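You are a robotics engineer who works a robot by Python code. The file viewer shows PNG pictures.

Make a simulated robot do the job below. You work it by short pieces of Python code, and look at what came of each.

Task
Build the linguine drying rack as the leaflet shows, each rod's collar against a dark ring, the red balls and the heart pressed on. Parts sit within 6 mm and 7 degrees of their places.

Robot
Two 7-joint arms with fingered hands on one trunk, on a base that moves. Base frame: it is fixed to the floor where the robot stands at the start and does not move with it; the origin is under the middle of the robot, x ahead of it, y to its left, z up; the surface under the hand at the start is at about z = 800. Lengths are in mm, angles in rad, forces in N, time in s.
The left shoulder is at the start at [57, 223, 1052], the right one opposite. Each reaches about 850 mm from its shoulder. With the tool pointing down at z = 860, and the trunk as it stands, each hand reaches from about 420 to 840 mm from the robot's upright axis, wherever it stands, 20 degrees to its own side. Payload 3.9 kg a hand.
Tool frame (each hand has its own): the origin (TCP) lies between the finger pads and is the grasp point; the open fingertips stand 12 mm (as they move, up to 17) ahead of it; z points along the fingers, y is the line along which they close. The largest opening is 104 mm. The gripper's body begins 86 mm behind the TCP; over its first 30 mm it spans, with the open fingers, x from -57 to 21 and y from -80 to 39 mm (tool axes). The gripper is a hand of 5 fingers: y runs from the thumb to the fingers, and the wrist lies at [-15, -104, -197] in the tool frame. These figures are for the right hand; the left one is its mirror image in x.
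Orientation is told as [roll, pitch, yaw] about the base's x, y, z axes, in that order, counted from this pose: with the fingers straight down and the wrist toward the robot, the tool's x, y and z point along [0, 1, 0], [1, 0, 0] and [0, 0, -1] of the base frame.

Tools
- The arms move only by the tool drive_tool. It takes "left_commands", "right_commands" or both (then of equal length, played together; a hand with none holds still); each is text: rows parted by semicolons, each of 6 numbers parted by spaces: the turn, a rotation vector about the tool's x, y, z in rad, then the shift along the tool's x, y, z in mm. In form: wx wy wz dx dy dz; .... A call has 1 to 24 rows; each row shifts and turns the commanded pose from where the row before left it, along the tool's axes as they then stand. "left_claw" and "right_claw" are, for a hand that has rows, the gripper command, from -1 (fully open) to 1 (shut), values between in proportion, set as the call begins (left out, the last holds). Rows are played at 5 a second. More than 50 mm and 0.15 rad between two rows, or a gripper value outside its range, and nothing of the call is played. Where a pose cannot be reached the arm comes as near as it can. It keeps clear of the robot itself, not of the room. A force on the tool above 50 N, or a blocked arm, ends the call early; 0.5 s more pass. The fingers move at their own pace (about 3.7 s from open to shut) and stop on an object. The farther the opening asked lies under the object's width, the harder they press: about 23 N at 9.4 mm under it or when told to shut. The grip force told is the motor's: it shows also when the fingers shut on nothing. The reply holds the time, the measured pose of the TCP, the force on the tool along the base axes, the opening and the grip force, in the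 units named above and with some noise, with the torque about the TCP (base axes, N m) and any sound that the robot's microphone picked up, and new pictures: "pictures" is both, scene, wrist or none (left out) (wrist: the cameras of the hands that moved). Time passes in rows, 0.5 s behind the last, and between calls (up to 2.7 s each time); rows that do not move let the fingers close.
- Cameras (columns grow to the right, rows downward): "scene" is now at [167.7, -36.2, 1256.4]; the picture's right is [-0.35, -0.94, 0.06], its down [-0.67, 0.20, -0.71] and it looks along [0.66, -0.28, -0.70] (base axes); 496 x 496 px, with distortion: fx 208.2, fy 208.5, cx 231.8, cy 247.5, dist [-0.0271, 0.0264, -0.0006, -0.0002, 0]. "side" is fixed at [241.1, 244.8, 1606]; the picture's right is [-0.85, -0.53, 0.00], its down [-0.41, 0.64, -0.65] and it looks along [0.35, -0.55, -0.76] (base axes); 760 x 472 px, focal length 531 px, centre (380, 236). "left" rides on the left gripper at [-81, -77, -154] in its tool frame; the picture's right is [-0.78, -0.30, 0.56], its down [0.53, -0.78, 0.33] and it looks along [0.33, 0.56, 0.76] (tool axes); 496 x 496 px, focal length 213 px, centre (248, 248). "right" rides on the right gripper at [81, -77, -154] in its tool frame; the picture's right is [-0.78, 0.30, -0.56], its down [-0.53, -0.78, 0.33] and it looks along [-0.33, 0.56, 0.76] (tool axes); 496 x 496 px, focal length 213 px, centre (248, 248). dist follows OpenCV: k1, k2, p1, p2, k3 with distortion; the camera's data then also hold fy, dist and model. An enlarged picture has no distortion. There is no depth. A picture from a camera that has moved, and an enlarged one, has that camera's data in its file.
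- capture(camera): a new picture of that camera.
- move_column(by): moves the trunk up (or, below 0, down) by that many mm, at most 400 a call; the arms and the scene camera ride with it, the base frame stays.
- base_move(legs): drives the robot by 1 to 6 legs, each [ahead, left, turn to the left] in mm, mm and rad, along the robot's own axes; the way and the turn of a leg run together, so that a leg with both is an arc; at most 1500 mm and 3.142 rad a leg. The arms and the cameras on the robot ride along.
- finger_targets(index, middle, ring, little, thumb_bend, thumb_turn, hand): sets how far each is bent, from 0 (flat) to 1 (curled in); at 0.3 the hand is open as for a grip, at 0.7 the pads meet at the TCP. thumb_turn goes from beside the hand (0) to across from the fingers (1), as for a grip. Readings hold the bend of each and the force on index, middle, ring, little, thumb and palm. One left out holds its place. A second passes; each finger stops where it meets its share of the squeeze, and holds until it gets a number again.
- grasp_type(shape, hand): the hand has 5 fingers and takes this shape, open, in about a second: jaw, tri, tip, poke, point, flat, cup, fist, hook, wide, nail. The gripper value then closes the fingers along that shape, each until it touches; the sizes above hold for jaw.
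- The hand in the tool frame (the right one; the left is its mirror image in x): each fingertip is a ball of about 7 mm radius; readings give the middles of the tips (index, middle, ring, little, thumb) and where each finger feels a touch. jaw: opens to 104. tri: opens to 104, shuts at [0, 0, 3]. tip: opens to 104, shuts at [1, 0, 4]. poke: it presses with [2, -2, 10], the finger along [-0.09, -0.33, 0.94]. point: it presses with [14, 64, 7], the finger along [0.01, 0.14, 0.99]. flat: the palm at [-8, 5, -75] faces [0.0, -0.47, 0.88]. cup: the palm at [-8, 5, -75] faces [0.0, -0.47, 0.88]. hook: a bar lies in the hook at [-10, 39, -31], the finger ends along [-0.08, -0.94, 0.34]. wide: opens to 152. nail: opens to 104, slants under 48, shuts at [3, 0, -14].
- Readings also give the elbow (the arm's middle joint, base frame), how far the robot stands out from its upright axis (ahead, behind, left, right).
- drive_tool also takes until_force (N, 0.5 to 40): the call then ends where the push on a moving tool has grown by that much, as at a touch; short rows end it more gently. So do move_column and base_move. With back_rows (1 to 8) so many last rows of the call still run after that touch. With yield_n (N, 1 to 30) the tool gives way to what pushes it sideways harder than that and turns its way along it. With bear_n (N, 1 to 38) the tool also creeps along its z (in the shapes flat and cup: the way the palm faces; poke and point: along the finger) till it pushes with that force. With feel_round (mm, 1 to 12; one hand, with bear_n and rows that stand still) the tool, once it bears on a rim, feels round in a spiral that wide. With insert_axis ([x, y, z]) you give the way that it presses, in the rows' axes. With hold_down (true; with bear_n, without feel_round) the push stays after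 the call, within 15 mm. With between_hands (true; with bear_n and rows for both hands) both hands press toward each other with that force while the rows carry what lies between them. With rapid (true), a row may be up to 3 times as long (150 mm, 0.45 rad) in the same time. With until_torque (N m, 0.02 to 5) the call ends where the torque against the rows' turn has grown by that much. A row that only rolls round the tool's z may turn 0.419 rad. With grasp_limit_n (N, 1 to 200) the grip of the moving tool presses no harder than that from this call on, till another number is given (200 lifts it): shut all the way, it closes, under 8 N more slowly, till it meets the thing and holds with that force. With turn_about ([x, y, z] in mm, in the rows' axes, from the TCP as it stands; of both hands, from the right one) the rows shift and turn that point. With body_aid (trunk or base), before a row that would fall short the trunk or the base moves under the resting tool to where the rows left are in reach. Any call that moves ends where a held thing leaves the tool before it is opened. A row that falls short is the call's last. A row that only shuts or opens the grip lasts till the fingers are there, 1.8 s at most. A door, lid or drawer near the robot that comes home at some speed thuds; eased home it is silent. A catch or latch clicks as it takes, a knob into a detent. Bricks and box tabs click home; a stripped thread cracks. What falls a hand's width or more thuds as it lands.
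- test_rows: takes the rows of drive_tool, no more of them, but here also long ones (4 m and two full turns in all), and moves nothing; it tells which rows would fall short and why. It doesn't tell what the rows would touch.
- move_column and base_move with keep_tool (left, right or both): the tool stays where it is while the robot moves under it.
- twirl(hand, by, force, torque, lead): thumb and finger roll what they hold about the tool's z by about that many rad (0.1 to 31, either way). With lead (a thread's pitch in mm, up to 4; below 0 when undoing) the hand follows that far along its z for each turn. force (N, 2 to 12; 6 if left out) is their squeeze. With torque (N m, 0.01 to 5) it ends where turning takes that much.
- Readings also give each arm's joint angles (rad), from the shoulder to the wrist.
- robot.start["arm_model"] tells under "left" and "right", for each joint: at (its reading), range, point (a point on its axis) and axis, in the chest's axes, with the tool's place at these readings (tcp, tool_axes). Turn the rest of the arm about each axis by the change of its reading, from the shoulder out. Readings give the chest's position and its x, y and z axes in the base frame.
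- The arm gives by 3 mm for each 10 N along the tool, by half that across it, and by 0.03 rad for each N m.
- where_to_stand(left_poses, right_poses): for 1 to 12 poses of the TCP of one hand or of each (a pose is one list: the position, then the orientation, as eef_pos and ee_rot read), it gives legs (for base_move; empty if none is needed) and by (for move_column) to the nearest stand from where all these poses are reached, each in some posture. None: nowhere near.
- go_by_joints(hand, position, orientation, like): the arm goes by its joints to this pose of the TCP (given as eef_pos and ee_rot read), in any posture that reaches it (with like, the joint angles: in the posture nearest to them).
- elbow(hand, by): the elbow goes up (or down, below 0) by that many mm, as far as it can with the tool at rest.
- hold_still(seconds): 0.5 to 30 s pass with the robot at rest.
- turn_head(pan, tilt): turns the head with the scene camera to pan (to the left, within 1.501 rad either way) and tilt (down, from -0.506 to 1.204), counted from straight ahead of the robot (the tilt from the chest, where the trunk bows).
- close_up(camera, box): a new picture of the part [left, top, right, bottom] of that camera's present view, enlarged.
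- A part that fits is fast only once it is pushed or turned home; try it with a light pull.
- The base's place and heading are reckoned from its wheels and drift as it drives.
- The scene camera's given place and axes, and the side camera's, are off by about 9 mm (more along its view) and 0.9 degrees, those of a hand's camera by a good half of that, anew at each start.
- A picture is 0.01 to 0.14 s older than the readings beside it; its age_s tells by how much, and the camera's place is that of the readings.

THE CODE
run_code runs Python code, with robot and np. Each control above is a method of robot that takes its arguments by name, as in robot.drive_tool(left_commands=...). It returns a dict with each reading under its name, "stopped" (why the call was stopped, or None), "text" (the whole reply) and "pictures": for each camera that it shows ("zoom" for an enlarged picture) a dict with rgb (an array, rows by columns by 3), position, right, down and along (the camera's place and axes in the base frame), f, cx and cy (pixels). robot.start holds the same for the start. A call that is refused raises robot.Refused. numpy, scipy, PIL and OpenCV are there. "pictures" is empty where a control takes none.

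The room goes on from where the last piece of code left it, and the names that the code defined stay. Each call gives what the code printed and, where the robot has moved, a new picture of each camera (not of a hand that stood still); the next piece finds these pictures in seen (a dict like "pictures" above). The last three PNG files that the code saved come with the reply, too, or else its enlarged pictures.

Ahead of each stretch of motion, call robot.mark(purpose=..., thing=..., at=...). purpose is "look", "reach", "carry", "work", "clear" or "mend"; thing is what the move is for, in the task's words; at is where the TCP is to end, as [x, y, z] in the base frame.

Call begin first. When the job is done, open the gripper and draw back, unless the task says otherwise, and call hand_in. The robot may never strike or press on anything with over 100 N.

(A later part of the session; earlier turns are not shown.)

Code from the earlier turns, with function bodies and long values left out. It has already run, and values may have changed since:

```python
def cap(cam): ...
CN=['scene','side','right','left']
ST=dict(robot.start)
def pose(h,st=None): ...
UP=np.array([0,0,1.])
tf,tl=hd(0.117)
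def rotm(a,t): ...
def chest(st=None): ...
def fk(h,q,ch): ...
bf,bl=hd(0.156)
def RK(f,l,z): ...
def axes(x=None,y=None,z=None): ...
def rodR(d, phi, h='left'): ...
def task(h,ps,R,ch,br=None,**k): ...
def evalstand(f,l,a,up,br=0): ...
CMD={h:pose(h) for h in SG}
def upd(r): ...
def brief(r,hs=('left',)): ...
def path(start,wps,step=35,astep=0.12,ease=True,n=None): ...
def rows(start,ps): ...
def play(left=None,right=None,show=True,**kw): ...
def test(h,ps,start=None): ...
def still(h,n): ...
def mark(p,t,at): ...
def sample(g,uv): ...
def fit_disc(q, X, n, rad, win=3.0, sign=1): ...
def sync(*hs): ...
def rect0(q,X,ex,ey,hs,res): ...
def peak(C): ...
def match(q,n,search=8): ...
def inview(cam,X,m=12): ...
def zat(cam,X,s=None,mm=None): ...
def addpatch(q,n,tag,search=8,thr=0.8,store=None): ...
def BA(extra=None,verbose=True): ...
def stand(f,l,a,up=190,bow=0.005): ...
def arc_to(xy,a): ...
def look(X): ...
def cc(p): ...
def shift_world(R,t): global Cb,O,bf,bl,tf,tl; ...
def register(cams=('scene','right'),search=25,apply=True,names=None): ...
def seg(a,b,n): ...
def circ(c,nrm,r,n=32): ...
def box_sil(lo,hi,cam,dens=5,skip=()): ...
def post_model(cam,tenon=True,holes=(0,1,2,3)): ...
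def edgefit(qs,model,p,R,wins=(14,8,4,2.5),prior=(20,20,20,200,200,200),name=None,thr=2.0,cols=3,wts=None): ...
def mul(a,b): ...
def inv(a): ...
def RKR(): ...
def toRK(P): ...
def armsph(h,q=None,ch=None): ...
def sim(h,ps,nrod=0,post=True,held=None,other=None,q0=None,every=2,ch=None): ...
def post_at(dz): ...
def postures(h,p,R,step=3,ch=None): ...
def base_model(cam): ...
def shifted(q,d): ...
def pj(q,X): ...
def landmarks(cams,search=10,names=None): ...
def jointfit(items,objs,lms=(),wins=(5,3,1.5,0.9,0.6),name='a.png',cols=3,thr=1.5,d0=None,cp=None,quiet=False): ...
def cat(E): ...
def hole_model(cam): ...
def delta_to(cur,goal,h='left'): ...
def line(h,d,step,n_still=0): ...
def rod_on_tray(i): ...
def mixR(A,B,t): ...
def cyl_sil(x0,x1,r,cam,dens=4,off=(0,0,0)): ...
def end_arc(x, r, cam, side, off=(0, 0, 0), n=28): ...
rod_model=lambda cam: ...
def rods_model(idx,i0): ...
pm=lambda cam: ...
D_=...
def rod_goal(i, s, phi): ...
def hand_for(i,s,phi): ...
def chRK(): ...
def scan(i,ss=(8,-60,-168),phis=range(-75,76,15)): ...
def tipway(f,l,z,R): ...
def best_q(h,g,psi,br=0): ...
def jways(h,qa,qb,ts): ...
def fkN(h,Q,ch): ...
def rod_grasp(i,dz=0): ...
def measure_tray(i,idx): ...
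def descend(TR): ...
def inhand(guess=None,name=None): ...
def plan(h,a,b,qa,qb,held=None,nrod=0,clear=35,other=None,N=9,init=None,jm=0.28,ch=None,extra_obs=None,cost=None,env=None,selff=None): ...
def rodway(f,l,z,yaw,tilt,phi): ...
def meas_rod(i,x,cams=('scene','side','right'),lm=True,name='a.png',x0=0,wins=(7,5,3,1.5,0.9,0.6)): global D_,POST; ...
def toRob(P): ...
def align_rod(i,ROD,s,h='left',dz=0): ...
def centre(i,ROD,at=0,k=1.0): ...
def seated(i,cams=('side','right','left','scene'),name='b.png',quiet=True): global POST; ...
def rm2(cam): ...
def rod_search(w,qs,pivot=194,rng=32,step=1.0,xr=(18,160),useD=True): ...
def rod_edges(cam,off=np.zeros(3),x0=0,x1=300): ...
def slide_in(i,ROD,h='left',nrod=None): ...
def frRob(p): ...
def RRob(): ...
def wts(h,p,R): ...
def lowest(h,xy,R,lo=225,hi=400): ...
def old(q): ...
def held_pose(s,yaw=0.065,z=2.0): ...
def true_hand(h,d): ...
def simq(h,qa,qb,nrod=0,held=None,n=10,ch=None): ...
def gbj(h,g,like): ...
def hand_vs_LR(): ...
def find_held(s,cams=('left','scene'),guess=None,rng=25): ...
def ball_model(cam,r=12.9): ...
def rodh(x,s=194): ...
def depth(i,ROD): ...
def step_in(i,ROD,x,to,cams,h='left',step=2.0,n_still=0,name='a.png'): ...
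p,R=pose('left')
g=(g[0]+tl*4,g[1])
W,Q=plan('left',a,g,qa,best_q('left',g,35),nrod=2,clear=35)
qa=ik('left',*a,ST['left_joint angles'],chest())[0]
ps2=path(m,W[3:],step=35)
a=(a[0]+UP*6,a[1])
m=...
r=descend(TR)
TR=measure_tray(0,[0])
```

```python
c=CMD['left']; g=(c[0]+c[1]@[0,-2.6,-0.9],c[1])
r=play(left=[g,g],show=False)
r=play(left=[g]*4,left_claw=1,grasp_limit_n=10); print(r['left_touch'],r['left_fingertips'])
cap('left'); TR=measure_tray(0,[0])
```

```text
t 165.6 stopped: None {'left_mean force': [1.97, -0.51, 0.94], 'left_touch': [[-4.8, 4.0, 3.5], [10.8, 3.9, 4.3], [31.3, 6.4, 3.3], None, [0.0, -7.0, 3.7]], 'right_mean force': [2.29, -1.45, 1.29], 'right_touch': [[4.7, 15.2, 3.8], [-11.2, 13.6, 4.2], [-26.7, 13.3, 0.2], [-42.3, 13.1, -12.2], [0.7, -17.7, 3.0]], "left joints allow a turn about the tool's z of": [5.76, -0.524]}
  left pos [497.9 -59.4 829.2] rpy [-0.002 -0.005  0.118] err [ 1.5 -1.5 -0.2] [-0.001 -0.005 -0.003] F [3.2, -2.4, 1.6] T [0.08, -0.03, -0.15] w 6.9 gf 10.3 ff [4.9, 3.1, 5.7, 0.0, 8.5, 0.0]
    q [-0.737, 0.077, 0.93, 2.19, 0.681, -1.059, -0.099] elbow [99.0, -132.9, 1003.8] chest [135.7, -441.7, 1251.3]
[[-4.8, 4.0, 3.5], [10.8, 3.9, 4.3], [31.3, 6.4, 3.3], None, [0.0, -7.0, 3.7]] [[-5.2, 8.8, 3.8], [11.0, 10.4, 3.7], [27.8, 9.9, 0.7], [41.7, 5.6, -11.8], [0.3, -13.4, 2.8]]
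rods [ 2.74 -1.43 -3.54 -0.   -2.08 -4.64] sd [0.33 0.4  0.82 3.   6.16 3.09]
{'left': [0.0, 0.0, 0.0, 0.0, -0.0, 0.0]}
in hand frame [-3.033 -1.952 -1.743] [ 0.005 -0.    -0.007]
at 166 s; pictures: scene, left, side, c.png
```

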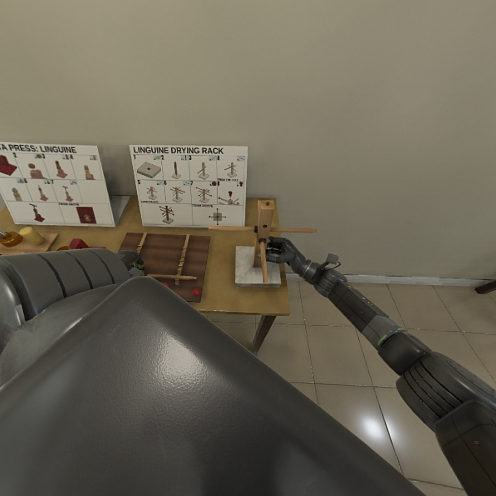

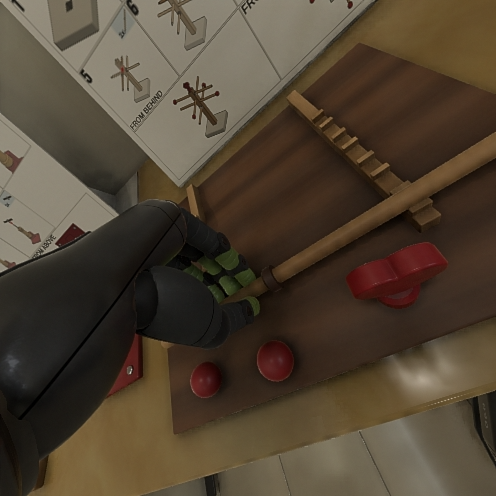

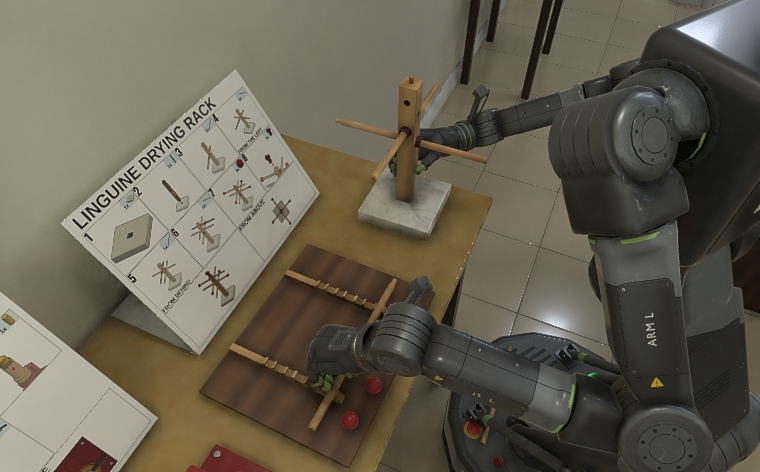

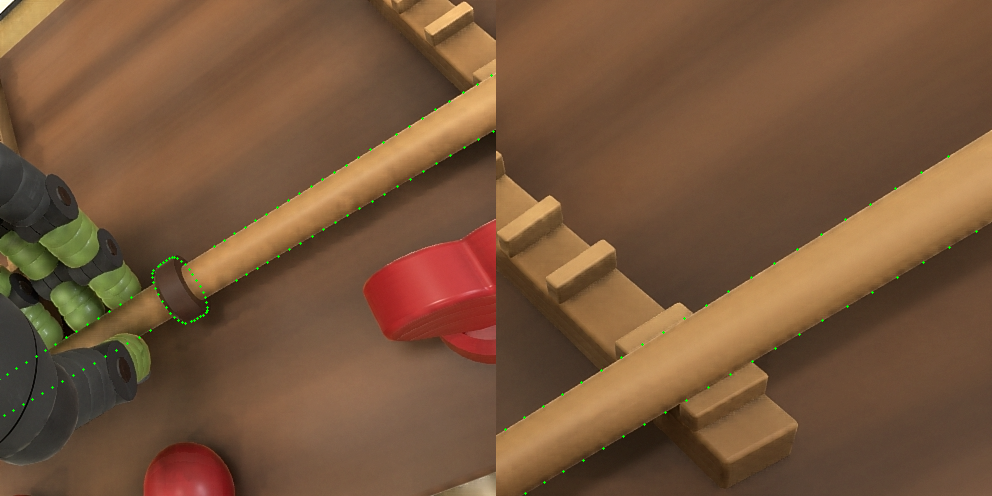

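```python
RIN=held_pose(197,0.11); mark('carry','third rod',hand_for(2,11,0.15)[0])
c=CMD['left']; ps=[(c[0]+UP*z-tl*min(z/3,1.5),c[1]) for z in (1.5,3.5,6,9,13,18,25,33,40,44)]
r=play(left=ps); print(r['left_touch'],r['left_fingertips'])
x=find_held(197); print(x[0]+x[1][:,0]*197,x[1][:,0])
w=mul(pose('left'),x); its=[(zat(c,w[0]+w[1][:,0]*110,mm=270),{'rod':rod_model}) for c in ('left','scene','side')]
T,D=jointfit(its,{'rod':w+((6,4,4,.1,20,20),)},d0=D_); x=mul(inv(pose('left')),T['rod']); print(x[0]+x[1][:,0]*197,x[1][:,0])
```

```text
t 167.9 stopped: None {'left_touch': [[-6.5, 4.9, 4.0], [11.4, 4.0, 4.5], [26.1, 2.0, 2.5], None, [0.2, -6.3, 3.8]], 'right_touch': [[5.0, 15.6, 3.8], [-10.8, 14.0, 4.5], [-27.2, 13.8, 0.1], [-42.6, 14.1, -11.6], [0.1, -18.0, 2.8]], "left joints allow a turn about the tool's z of": [3.84, -4.887]}
  left pos [496.1 -60.5 872.2] rpy [-0.002 -0.005  0.124] err [-0.5 -1.1 -1.2] [-0.001 -0.005  0.003] F [0.7, -0.3, 0.4] T [-0.02, -0.01, 0.0] w 6.1 gf 10.4 ff [5.6, 2.0, 1.4, 0.1, 8.9, 0.0]
    q [-0.756, 0.112, 1.005, 2.293, 0.726, -1.176, -0.038] elbow [99.7, -120.0, 1010.2] chest [136.9, -440.4, 1251.2]
[[-6.5, 4.9, 4.0], [11.4, 4.0, 4.5], [26.1, 2.0, 2.5], None, [0.2, -6.3, 3.8]] [[-5.9, 9.8, 3.9], [11.4, 9.2, 4.9], [26.9, 7.3, -0.3], [41.7, 5.6, -11.8], [-0.6, -11.7, 3.4]]
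search -7.0 -6.0 0.73
[-0.    -0.803  1.998] [ 0.996 -0.084  0.03 ]
rod [ 0.59  2.52  4.19  0.   22.67 -6.81] sd [1.17 0.95 1.35 0.1  3.9  1.52]
{'left': [-0.6, -0.7, 1.1, 2.8, -3.7, 0.2], 'scene': [-3.1, -0.2, -1.3, -0.4, 2.2, 2.3], 'side': [-0.2, 0.1, -0.1, 0.3, 0.6, 0.3]}
[0.638 0.327 1.741] [ 0.996 -0.091  0.008]
at 168 s; pictures: scene, left, side, a.png
```

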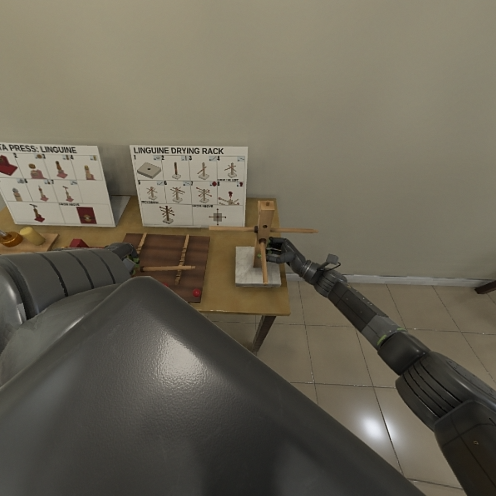

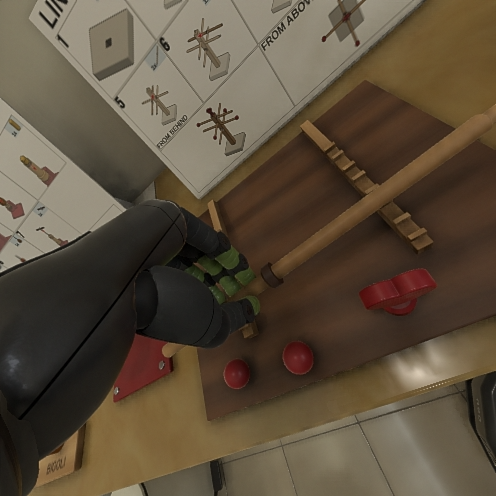

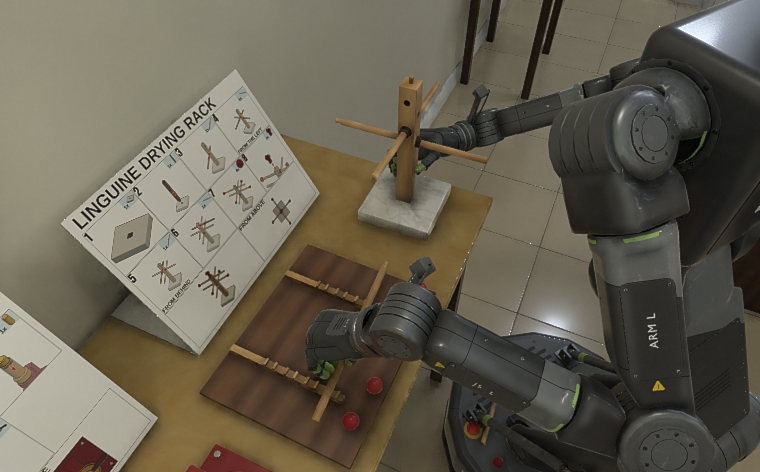

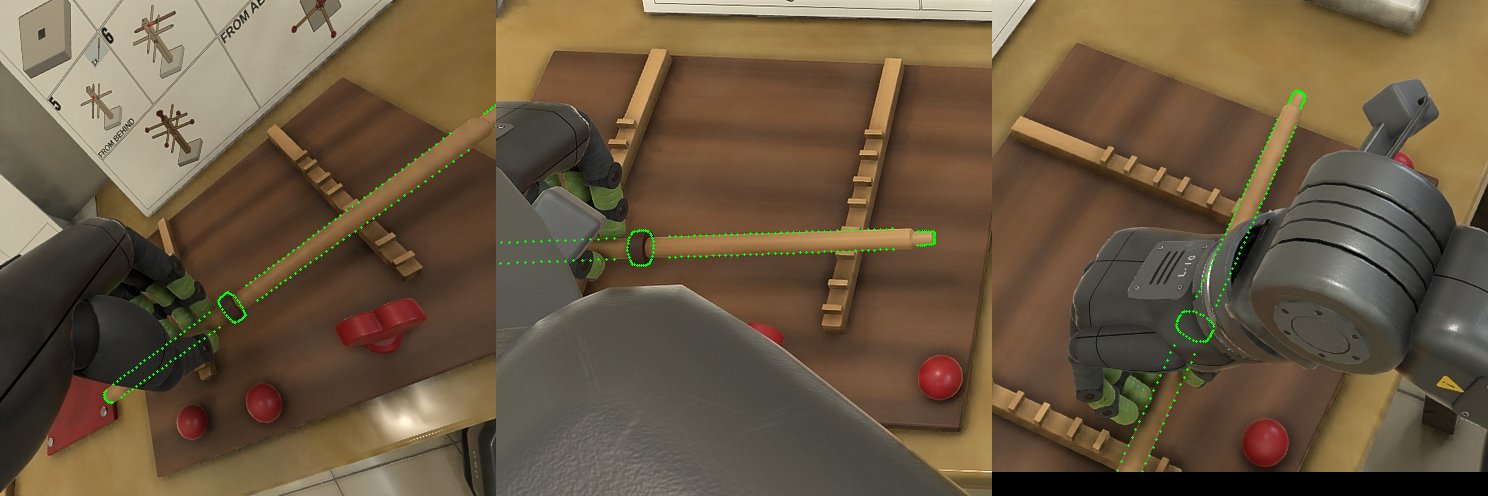

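```python
RIN=(x[0],axes(x=x[1][:,0],y=np.cross([0,0,1],x[1][:,0])))
sync('left'); a=CMD['left']; b=hand_for(2,13,np.radians(5)); held=rodh(RIN,197)
postures('left',*b,step=2)
mid=rodway(110,230,1060,-35,0,0); qm=best_q('left',mid,45); print(qm, toRK(mul(mid,RIN)[0]))
W,Q=plan('left',a,b,ST['left_joint angles'],best_q('left',b,45),held=held,nrod=2,clear=35,init=[qm],cost=lambda x_,R,Q:(R[:,2,:]@RIN[1][:,0])*2)
ps=path(a,W,step=24,astep=0.07); print(len(ps)); sim('left',ps,nrod=2,held=held); test('left',ps)
for w in W: print(toRK(w[0]).round(),toRK(mul(w,RIN)[0]).round(),toRK(mul(w,RIN)[0]+mul(w,RIN)[1][:,0]*300).round())
```

```text
-30 [ 1.12  0.13  0.65  0.99  0.22 -1.96 -1.41] 0.05 | [-2.92  1.96  1.74] -0.06 [ -35.  114. 1125.]
-18 [ 1.07  0.21  0.47  0.99  0.44 -1.92 -1.3 ] 0.08 | [-2.7   1.92  1.84] 0.08 [ -31.  139. 1113.]
-6 [ 1.04  0.3   0.29  0.99  0.66 -1.87 -1.21] 0.14 | [-2.49  1.87  1.93] 0.14 [ -25.  166. 1108.]
6 [ 1.02  0.39  0.11  0.99  0.86 -1.8  -1.13] 0.21 | [-2.28  1.8   2.01] 0.21 [ -19.  193. 1108.]
18 [ 1.01  0.49 -0.07  0.99  1.05 -1.71 -1.07] 0.29 | [-2.09  1.71  2.07] 0.29 [ -13.  219. 1113.]
30 [ 1.03  0.58 -0.27  0.99  1.24 -1.62 -1.03] 0.39 | [-1.9   1.62  2.12] 0.39 [  -8.  244. 1125.]
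42 [ 1.07  0.67 -0.48  0.99  1.42 -1.52 -1.  ] 0.49 | [-1.72  1.52  2.14] 0.49 [  -2.  265. 1141.]
54 [ 1.15  0.75 -0.71  0.99  1.6  -1.42 -1.  ] 0.59 | [-1.54  1.42  2.15] 0.59 [   2.  283. 1161.]
66 [ 1.25  0.82 -0.97  0.99  1.79 -1.31 -1.01] 0.64 | [-1.36  1.31  2.13] 0.64 [   6.  297. 1185.]
78 [ 1.37  0.86 -1.25  0.99  1.98 -1.22 -1.04] 0.64 | [-1.16  1.22  2.1 ] 0.64 [   9.  305. 1212.]
90 [ 1.52  0.88 -1.55  0.99  2.18 -1.13 -1.1 ] 0.64 | [-0.96  1.13  2.05] 0.64 [  11.  307. 1239.]
102 [ 1.67  0.86 -1.85  0.99  2.4  -1.05 -1.17] 0.46 | [-0.74  1.05  1.97] 0.64 [  11.  304. 1266.]
114 [ 1.8   0.83 -2.13  0.99  2.63 -0.99 -1.27] 0.23 | [-0.51  0.99  1.87] 0.43 [  10.  296. 1293.]
126 [ 1.91  0.76 -2.39  0.99  2.88 -0.95 -1.39] -0.02 | [-0.26  0.95  1.75] 0.17 [   8.  282. 1317.]
138 [ 1.98  0.69 -2.63  0.99  3.14 -0.93 -1.52] -0.28 | [-0.    0.93  1.63] -0.07 [   5.  264. 1337.]
150 [ 2.03  0.6  -2.85  0.99 -2.89 -0.95 -1.64] -0.28 | [0.25 0.95 1.5 ] -0.28 [   1.  242. 1353.]
[-0.036  0.96   0.575  2.072  1.117 -1.62   0.046] [  -2.325   68.913 1058.264]
plan cost 9.8, lack of room 1.2, joint margin 0.21, length 694
34
0 [-44. 396. 877.] [-0.73  0.13  1.    2.29  0.73 -1.19 -0.05] m0.22  [(29, 'tray', 10), (42, 'heart', 33), (56, 'valve', 40)]
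2 [ -4. 380. 898.] [-0.66  0.26  1.    2.24  0.82 -1.23 -0.09] m0.27  [(48, 'tray', 10), (73, 'valve', 40), (77, 'heart', 30)]
4 [ 33. 360. 919.] [-0.58  0.37  0.97  2.2   0.87 -1.27 -0.12] m0.31  [(69, 'tray', 10), (71, 'rod2', 24), (99, 'self', 0)]
6 [ 64. 331. 941.] [-0.49  0.47  0.91  2.18  0.87 -1.3  -0.1 ] m0.33  [(51, 'rod2', 24), (91, 'tray', 10), (99, 'self', 0)]
8 [ 96. 304. 963.] [-0.39  0.59  0.83  2.14  0.88 -1.33 -0.08] m0.38  [(38, 'rod2', 24), (99, 'post', 24), (99, 'self', 0)]
10 [129. 279. 986.] [-0.28  0.72  0.74  2.05  0.95 -1.34 -0.09] m0.47  [(35, 'rod2', 24), (86, 'post', 24), (89, 'rod1', 24)]
12 [ 153.  248. 1013.] [-0.16  0.84  0.63  1.96  1.06 -1.34 -0.13] m0.55  [(33, 'rod2', 24), (69, 'post', 24), (71, 'leaf', 40)]
14 [ 167.  217. 1037.] [-0.03  0.95  0.5   1.89  1.17 -1.32 -0.19] m0.63  [(35, 'rod2', 24), (52, 'post', 24), (61, 'leaf', 40)]
16 [ 176.  192. 1055.] [ 0.09  1.02  0.36  1.82  1.27 -1.31 -0.28] m0.69  [(36, 'rod2', 24), (43, 'post', 24), (54, 'leaf', 40)]
18 [ 183.  168. 1070.] [ 0.26  1.07  0.2   1.75  1.36 -1.31 -0.38] m0.70  [(38, 'post', 24), (42, 'rod2', 24), (49, 'leaf', 40)]
20 [ 190.  142. 1084.] [ 0.47  1.06  0.02  1.65  1.45 -1.36 -0.5 ] m0.65  [(35, 'post', 24), (43, 'leaf', 40), (53, 'rod2', 24)]
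22 [ 200.  118. 1101.] [ 0.67  1.02 -0.12  1.54  1.48 -1.42 -0.63] m0.58  [(34, 'post', 24), (43, 'leaf', 40), (64, 'rod2', 24)]
24 [ 219.   94. 1129.] [ 0.88  0.95 -0.23  1.41  1.48 -1.49 -0.78] m0.52  [(35, 'post', 24), (54, 'wall', 40), (65, 'leaf', 40)]
26 [ 236.   65. 1155.] [ 1.08  0.86 -0.34  1.26  1.46 -1.55 -0.92] m0.46  [(36, 'wall', 40), (39, 'post', 24), (94, 'leaf', 38)]
28 [ 232.   31. 1130.] [ 1.13  0.78 -0.42  1.16  1.45 -1.56 -0.95] m0.44  [(20, 'post', 24), (39, 'wall', 40), (65, 'leaf', 39)]
30 [ 228.   14. 1086.] [ 1.11  0.73 -0.48  1.08  1.45 -1.54 -0.96] m0.47  [(12, 'post', 24), (24, 'leaf', 40), (42, 'wall', 40)]
32 [ 226.    3. 1048.] [ 1.09  0.7  -0.51  1.01  1.45 -1.5  -0.99] m0.50  [(9, 'post', 24), (27, 'leaf', 40), (33, 'rod2', 24)]
33 [ 226.    1. 1041.] [ 1.08  0.69 -0.52  1.    1.46 -1.5  -0.99] m0.51  [(9, 'post', 24), (29, 'leaf', 39), (29, 'rod2', 24)]
every row is in reach
[ 18. 369. 910.] [-11. 175. 917.] [ 35. 471. 904.]
[ 79. 316. 952.] [ 19. 129. 955.] [112. 414. 948.]
[140. 268. 997.] [  47.   95. 1000.] [190. 359. 993.]
[ 167.  217. 1037.] [  39.   68. 1039.] [ 236.  295. 1034.]
[ 183.  169. 1069.] [  20.   59. 1061.] [ 269.  227. 1071.]
[ 195.  127. 1094.] [  12.   57. 1084.] [ 292.  163. 1097.]
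[ 236.   59. 1157.] [  44.   48. 1116.] [ 338.   64. 1176.]
[ 226.    1. 1041.] [  29.    1. 1040.] [ 329.    0. 1039.]
at 168 s; pictures: scene, side
```

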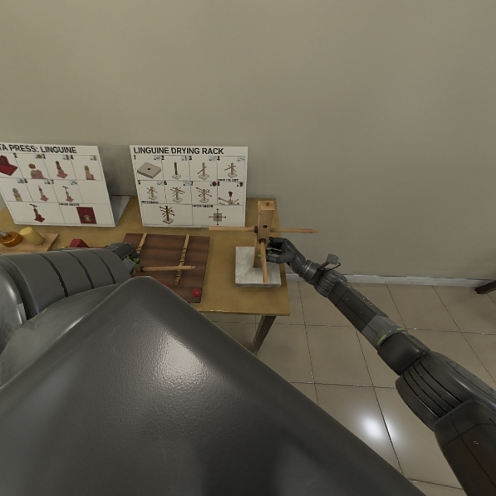

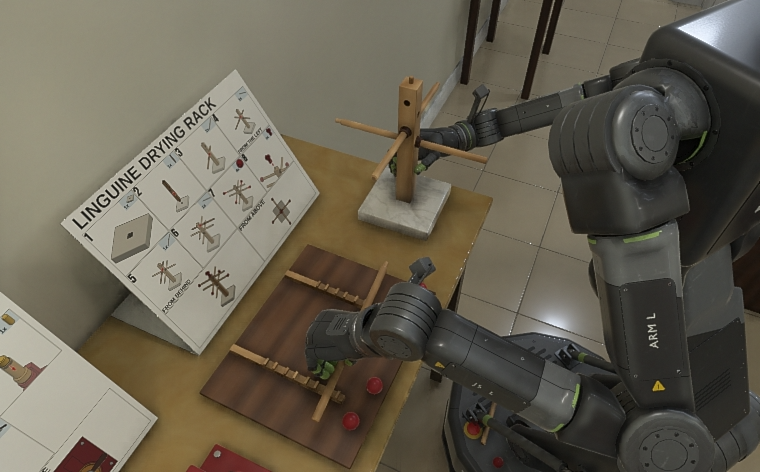

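```python
def bytip(tcp,tip,Rref):
    p=RK(*tcp); d=p-RK(*tip); d/=np.linalg.norm(d); a_=Rref@RIN[1][:,0]; c=np.cross(a_,d); s=np.linalg.norm(c)
    return p,rotm(c/s,np.arctan2(s,a_@d))@Rref
W2=W[:4]+[bytip((188,165,1070),(30,56,1060),W[4][1]),bytip((217,108,1094),(38,40,1074),W[5][1]),bytip((236,46,1098),(42,20,1074),mixR(W[5][1],b[1],.6)),bytip((234,6,1073),(38,3,1057),b[1]),b]
ps=path(a,W2,step=23,astep=0.07); print(len(ps)); sim('left',ps,nrod=2,held=held); ok=test('left',ps)
```

```text
31
0 [-45. 396. 877.] [-0.73  0.13  1.    2.29  0.73 -1.19 -0.05] m0.22  [(28, 'tray', 10), (42, 'heart', 33), (56, 'valve', 40)]
2 [ -6. 381. 896.] [-0.66  0.25  1.    2.24  0.82 -1.23 -0.09] m0.27  [(47, 'tray', 10), (72, 'valve', 40), (75, 'heart', 30)]
4 [ 29. 362. 917.] [-0.59  0.36  0.98  2.2   0.87 -1.26 -0.12] m0.31  [(67, 'tray', 40), (74, 'rod2', 24), (96, 'valve', 40)]
6 [ 59. 335. 937.] [-0.5   0.46  0.92  2.19  0.87 -1.3  -0.1 ] m0.33  [(53, 'rod2', 24), (88, 'tray', 10), (99, 'self', 0)]
8 [ 89. 308. 959.] [-0.41  0.57  0.84  2.15  0.88 -1.33 -0.08] m0.36  [(40, 'rod2', 24), (99, 'self', 0), (103, 'post', 24)]
10 [122. 285. 981.] [-0.31  0.68  0.76  2.07  0.93 -1.34 -0.09] m0.44  [(35, 'rod2', 24), (89, 'post', 24), (93, 'rod1', 24)]
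12 [ 148.  258. 1005.] [-0.19  0.81  0.67  1.98  1.03 -1.34 -0.12] m0.53  [(33, 'rod2', 24), (75, 'leaf', 40), (75, 'post', 24)]
14 [ 164.  225. 1031.] [-0.07  0.92  0.54  1.91  1.14 -1.33 -0.17] m0.61  [(34, 'rod2', 24), (56, 'post', 24), (64, 'leaf', 40)]
16 [ 175.  197. 1051.] [ 0.07  1.    0.39  1.84  1.24 -1.31 -0.24] m0.68  [(37, 'rod2', 24), (44, 'post', 24), (55, 'leaf', 40)]
18 [ 186.  170. 1067.] [ 0.24  1.06  0.21  1.77  1.32 -1.3  -0.34] m0.71  [(35, 'post', 24), (40, 'rod2', 24), (48, 'leaf', 40)]
20 [ 201.  140. 1083.] [ 0.48  1.06  0.    1.66  1.37 -1.32 -0.47] m0.69  [(28, 'post', 24), (37, 'leaf', 40), (49, 'rod2', 24)]
22 [ 217.  107. 1094.] [ 0.71  0.98 -0.16  1.52  1.39 -1.38 -0.62] m0.62  [(24, 'post', 24), (31, 'leaf', 40), (57, 'rod2', 24)]
24 [ 232.   70. 1097.] [ 0.91  0.88 -0.3   1.35  1.38 -1.45 -0.76] m0.55  [(23, 'post', 24), (32, 'leaf', 40), (41, 'wall', 40)]
26 [ 236.   31. 1094.] [ 1.05  0.77 -0.41  1.19  1.37 -1.51 -0.89] m0.50  [(21, 'post', 24), (27, 'leaf', 39), (35, 'wall', 40)]
28 [ 232.    3. 1062.] [ 1.09  0.69 -0.47  1.04  1.39 -1.52 -0.98] m0.49  [(15, 'post', 24), (27, 'leaf', 40), (38, 'wall', 40)]
30 [ 226.    1. 1041.] [ 1.07  0.68 -0.49  1.    1.43 -1.51 -1.  ] m0.49  [(9, 'post', 24), (29, 'leaf', 39), (29, 'rod2', 24)]
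every row is in reach
at 168 s; pictures: scene, side
```

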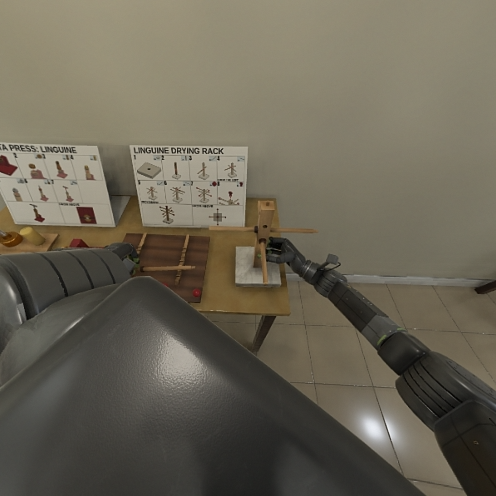

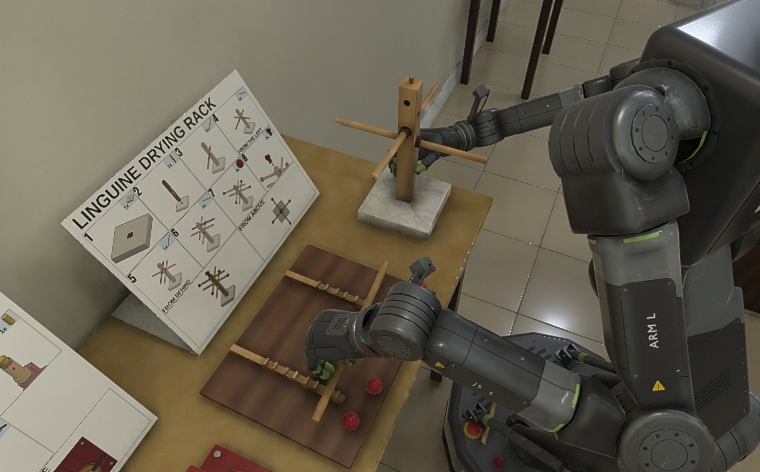

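```python
r=play(left=path(CMD['left'],W2[:4],step=24,astep=0.07)); print(r.get('left_touch'))
def held_fit(h,x,s,cams,name='a.png',wins=(5,3,1.5,0.9,0.6)):
    for c in CN: cap(c)
    w=mul(pose(h),x); its=[(zat(c,w[0]+w[1][:,0]*110,mm=270),{'rod':rod_model}) for c in cams if inview(c,w[0]+w[1][:,0]*110)]
    T,D=jointfit(its,{'rod':w+((6,4,4,.1,20,20),)},d0=D_,name=name,wins=wins); x=mul(inv(pose(h)),T['rod']); print(x[0]+x[1][:,0]*s,x[1][:,0]); return x
x=held_fit('left',x,197,('left','scene','side'))
```

```text
t 172.1 stopped: None {'left_touch': [[-6.2, 5.6, 3.9], [11.3, 4.3, 4.3], [27.6, 1.5, 2.5], None, [1.0, -7.2, 3.3]], 'right_touch': [[7.4, 13.9, 4.3], [-9.8, 14.7, 4.3], [-27.7, 13.9, 0.0], [-43.5, 14.0, -11.6], [0.3, -18.4, 3.4]], "left joints allow a turn about the tool's z of": [2.967, -2.793]}
  left pos [ 744.3 -205.1 1035.6] rpy [ 0.002 -0.165 -0.646] err [ 0.1 -0.4 -1.8] [-0.005  0.003 -0.003] F [0.2, -0.6, 0.4] T [0.03, -0.02, 0.0] w 6.9 gf 9.9 ff [5.5, 2.1, 1.7, 0.0, 9.4, 0.0]
    q [-0.091, 0.995, 0.499, 1.883, 1.211, -1.258, -0.171] elbow [392.1, -9.0, 1079.8] chest [138.0, -441.4, 1251.9]
[[-6.2, 5.6, 3.9], [11.3, 4.3, 4.3], [27.6, 1.5, 2.5], None, [1.0, -7.2, 3.3]]
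rod [ 1.3  -0.51  2.21  0.    4.    7.6 ] sd [0.91 0.89 0.9  0.1  2.71 2.24]
{'left': [-2.3, 0.5, 1.0, 4.8, -0.3, -1.8], 'scene': [-2.9, 0.2, -3.3, -0.2, 2.6, 2.0], 'side': [-0.3, 0.2, 0.0, -0.1, 0.2, 0.3]}
[2.002 1.189 3.17 ] [ 0.996 -0.084  0.004]
at 172 s; pictures: scene, left, side, a.png
```

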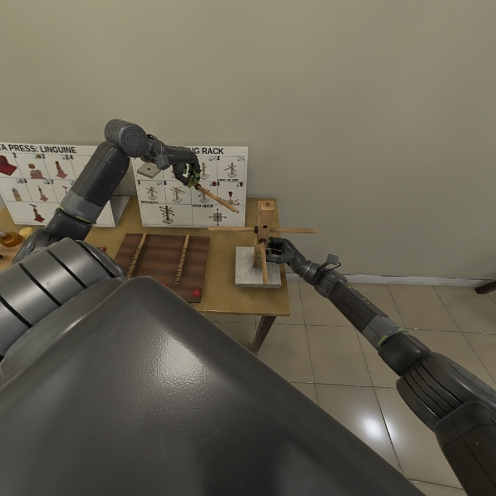

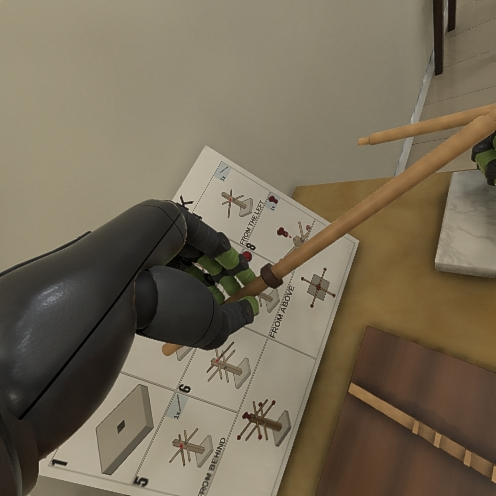

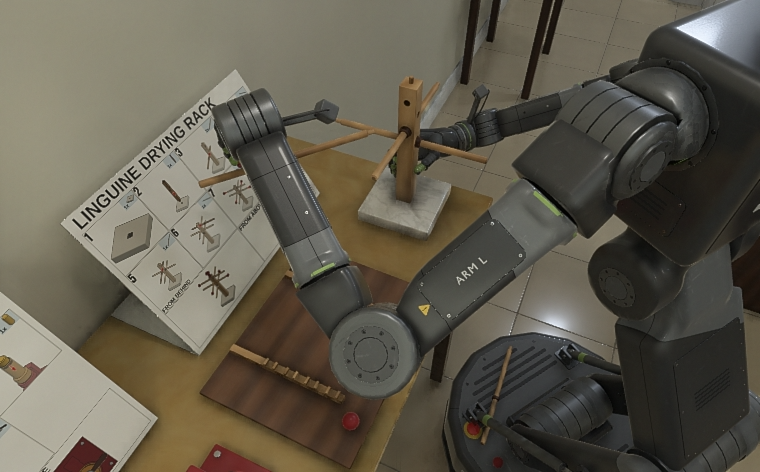

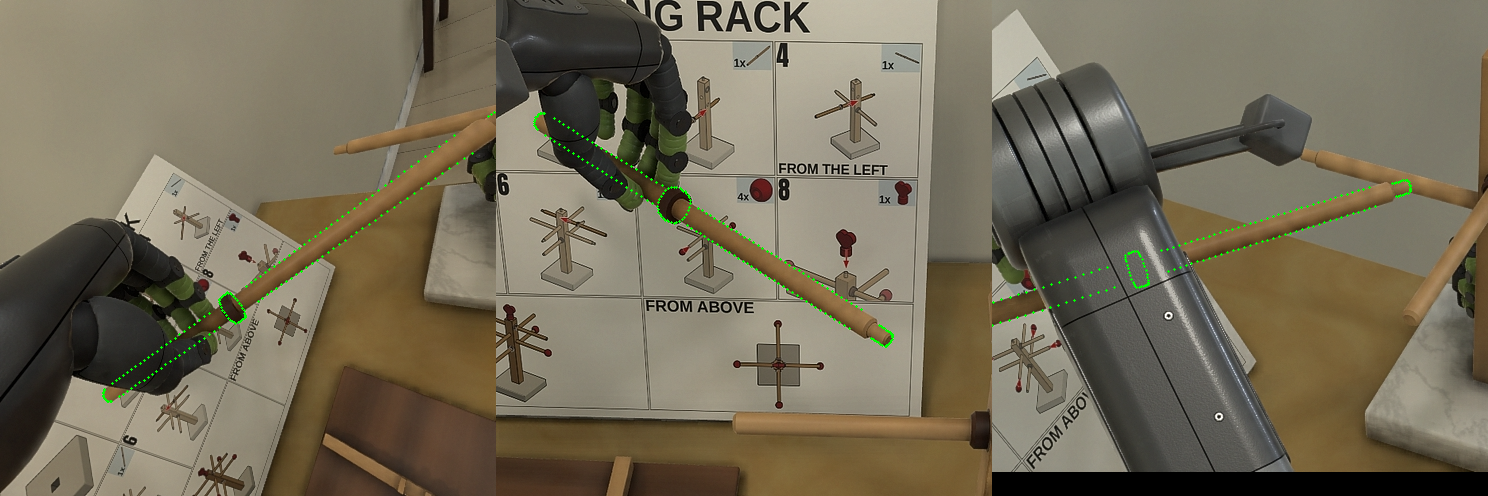

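```python
r=play(left=path(CMD['left'],W2[4:],step=20,astep=0.06)); print(r.get('left_touch'))
ROD=meas_rod(2,x,cams=('scene','side','right','left'),wins=(6,4,3,1.5,.9,.6)); x=mul(inv(pose('left')),ROD); print(x[0]+x[1][:,0]*197,x[1][:,0])
```

```text
t 176.3 stopped: None {'left_touch': [[-5.8, 4.8, 3.7], [10.3, 3.4, 4.0], [27.0, 2.4, 2.5], None, [1.4, -6.5, 2.9]], 'right_touch': [[5.9, 13.9, 4.5], [-10.2, 14.2, 3.8], [-26.8, 14.4, 1.0], [-42.8, 13.7, -11.5], [-0.1, -17.3, 3.4]], "left joints allow a turn about the tool's z of": [0.524, -3.316]}
  left pos [ 837.8 -408.4 1039.7] rpy [ 0.007 -0.092 -1.505] err [ 1.8 -0.1 -1.4] [-0.003  0.006 -0.001] F [-0.2, -0.1, 0.2] T [0.02, -0.01, 0.02] w 6.2 gf 9.9 ff [5.3, 2.1, 1.6, 0.0, 9.0, 0.0]
    q [1.049, 0.654, -0.408, 1.004, 1.375, -1.553, -1.004] elbow [565.0, -189.3, 1136.5] chest [138.2, -441.2, 1252.7]
[[-5.8, 4.8, 3.7], [10.3, 3.4, 4.0], [27.0, 2.4, 2.5], None, [1.4, -6.5, 2.9]]
rod [-1.39 -2.98 -0.9  -0.   -3.94  6.17] sd [0.23 0.27 0.26 0.1  0.86 0.86]
post [-0.21 -0.14 -0.13  1.79  0.54  4.2 ] sd [0.25 0.28 0.26 0.89 0.98 1.72]
{'left': [0.1, 1.6, -1.0, 6.4, -4.7, -3.5], 'right': [-6.4, -0.1, 0.3, -3.3, 2.9, 4.8], 'scene': [-2.2, -0.2, -0.7, -1.0, 1.8, 2.7], 'side': [-0.1, 0.5, -0.6, 0.3, 0.3, 0.6]}
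tip before face 14.77, side -3.68, below 1.65; slope [0.019 0.004]
[ 0.464 -0.451  3.045] [ 0.997 -0.077  0.008]
at 176 s; pictures: scene, left, side, a.png
```

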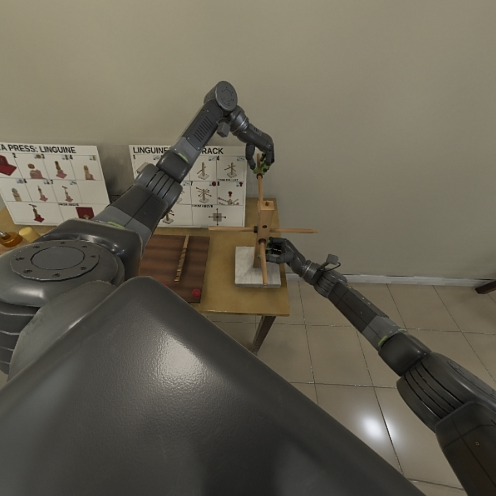

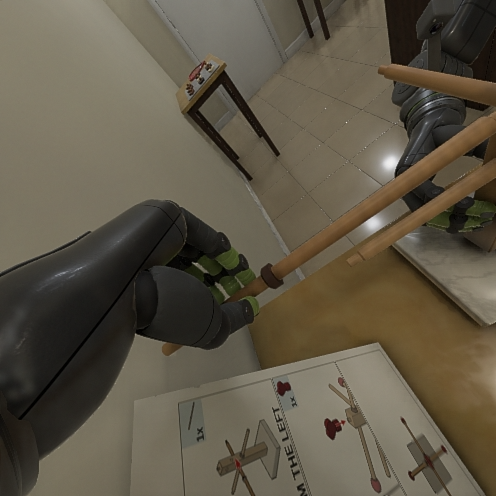

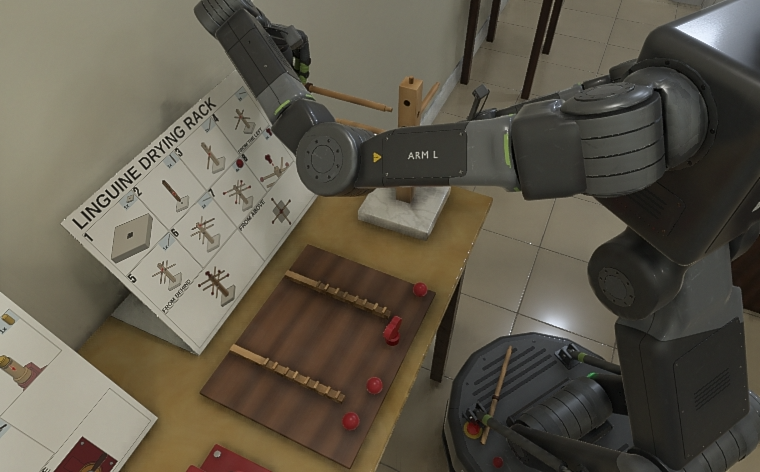

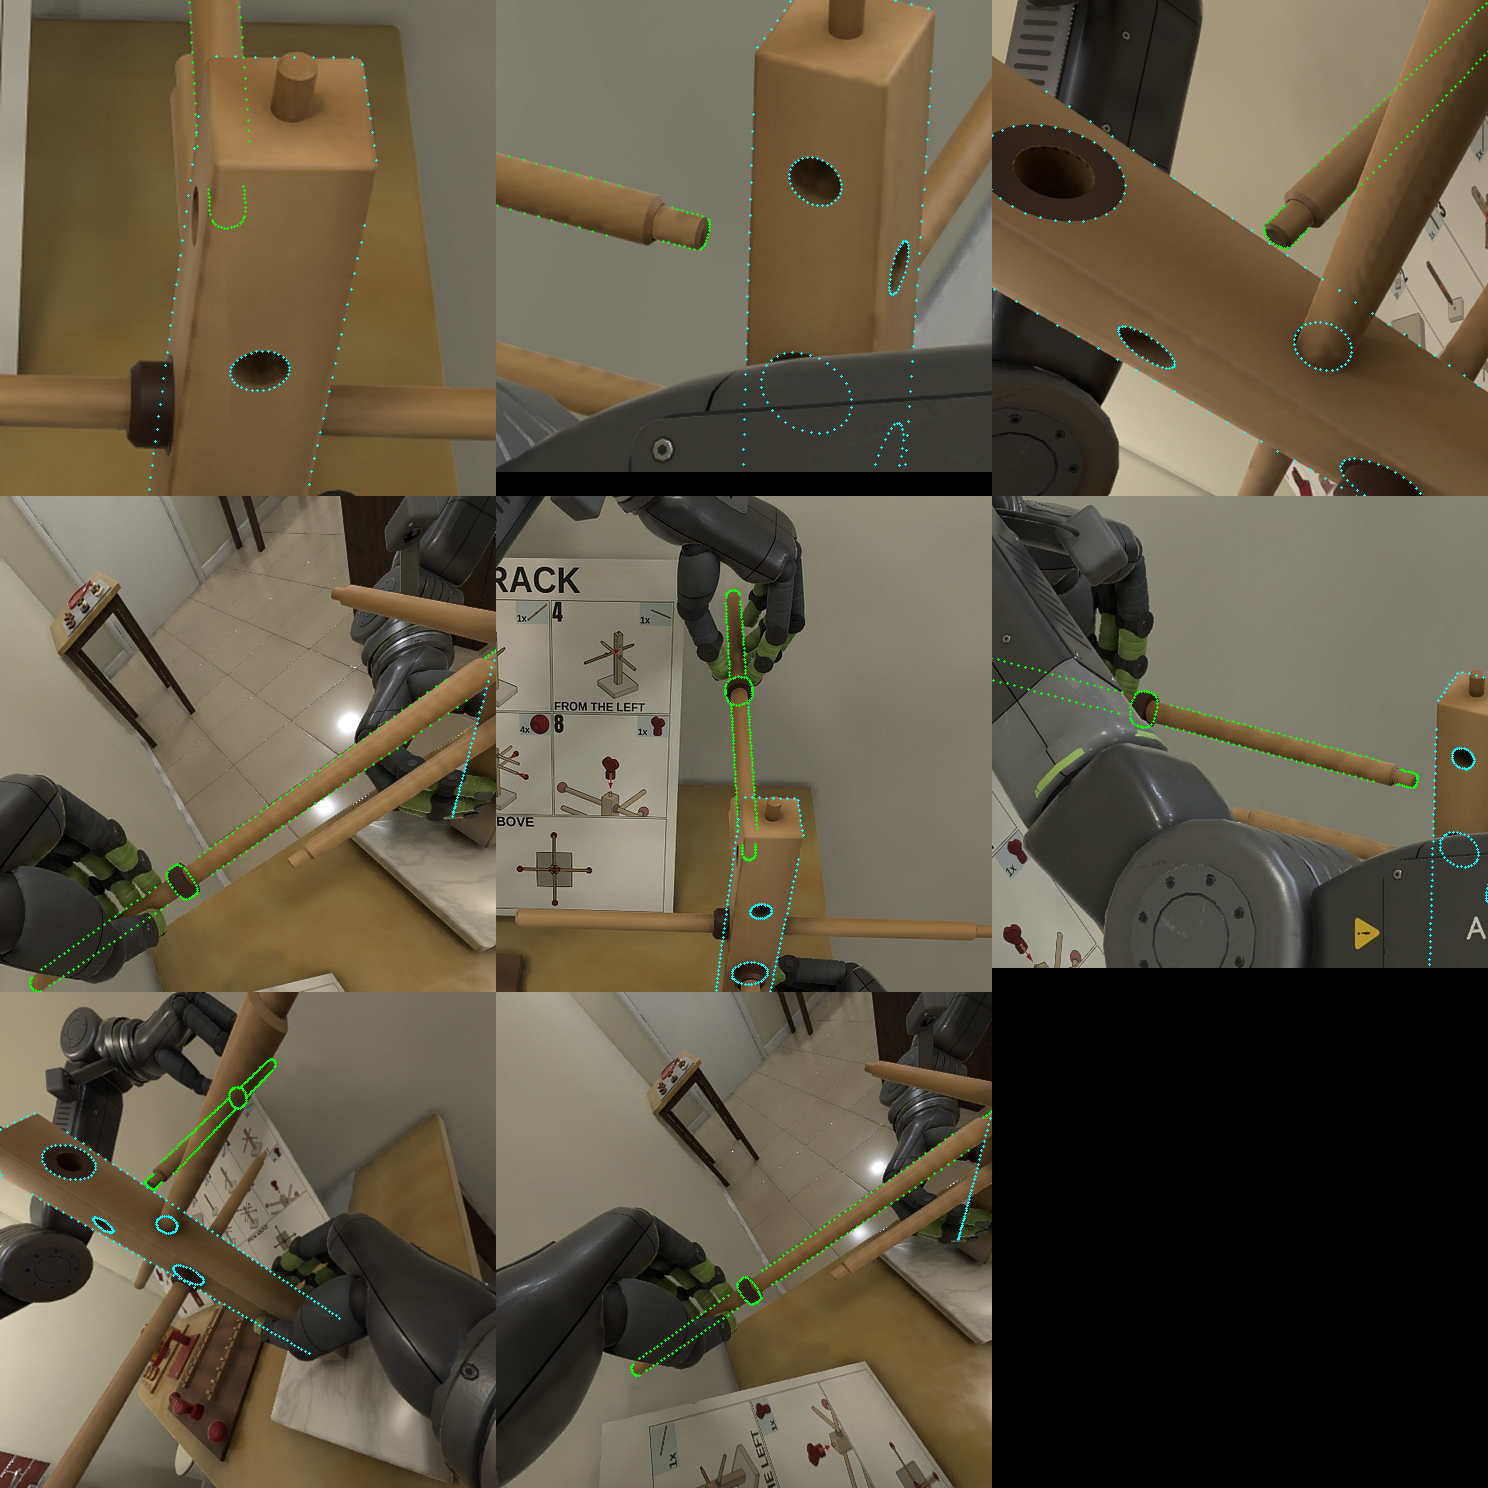

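```python
mark('work','third rod',hand_for(2,-168,np.radians(5))[0])
g,dirn=align_rod(2,ROD,3)
r=play(left=path(CMD['left'],[g],step=4,astep=0.008,ease=False)+[g])
C3=('scene','side','right')
ROD=meas_rod(2,x,cams=C3,wins=(4,3,1.5,.9,.6)); x=mul(inv(pose('left')),ROD); print(x[0]+x[1][:,0]*197,x[1][:,0])
```

```text
t 177.5 stopped: None {'left_touch': [[-6.3, 5.0, 4.2], [11.6, 3.9, 3.8], [27.2, 1.3, 1.7], None, [1.3, -5.7, 2.8]], 'right_touch': [[6.3, 14.4, 5.0], [-10.1, 14.1, 3.6], [-27.0, 13.6, 0.1], [-42.1, 13.0, -12.0], [0.3, -16.8, 3.0]], "left joints allow a turn about the tool's z of": [0.698, -2.269]}
  left pos [ 825.  -410.4 1042. ] rpy [ 0.012 -0.092 -1.488] err [ 0.6 -0.2 -1.6] [-0.003  0.005 -0.003] F [-1.5, 0.6, 0.1] T [-0.03, 0.02, 0.03] w 6.2 gf 10.1 ff [5.3, 2.0, 1.6, 0.0, 9.0, 0.0]
    q [0.998, 0.679, -0.393, 1.115, 1.375, -1.539, -0.929] elbow [561.9, -182.7, 1128.2] chest [138.1, -441.1, 1252.7]
rod [-0.6   0.72  1.1  -0.    5.55 -1.87] sd [0.34 0.31 0.29 0.1  0.98 0.98]
post [ 0.29 -0.17 -0.   -0.67 -0.77  0.33] sd [0.31 0.3  0.27 0.9  0.93 1.63]
{'right': [-6.1, -0.2, 0.5, -2.9, 2.2, 3.1], 'scene': [-1.9, -0.5, -0.4, -1.3, 1.6, 2.7], 'side': [0.0, 0.5, -0.6, 0.4, 0.2, 0.3]}
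tip before face 1.04, side 0.46, below 1.42; slope [-0.    -0.005]
[-0.111 -0.052  3.047] [ 0.997 -0.079  0.002]
at 177 s; pictures: scene, left, side, a.png
```

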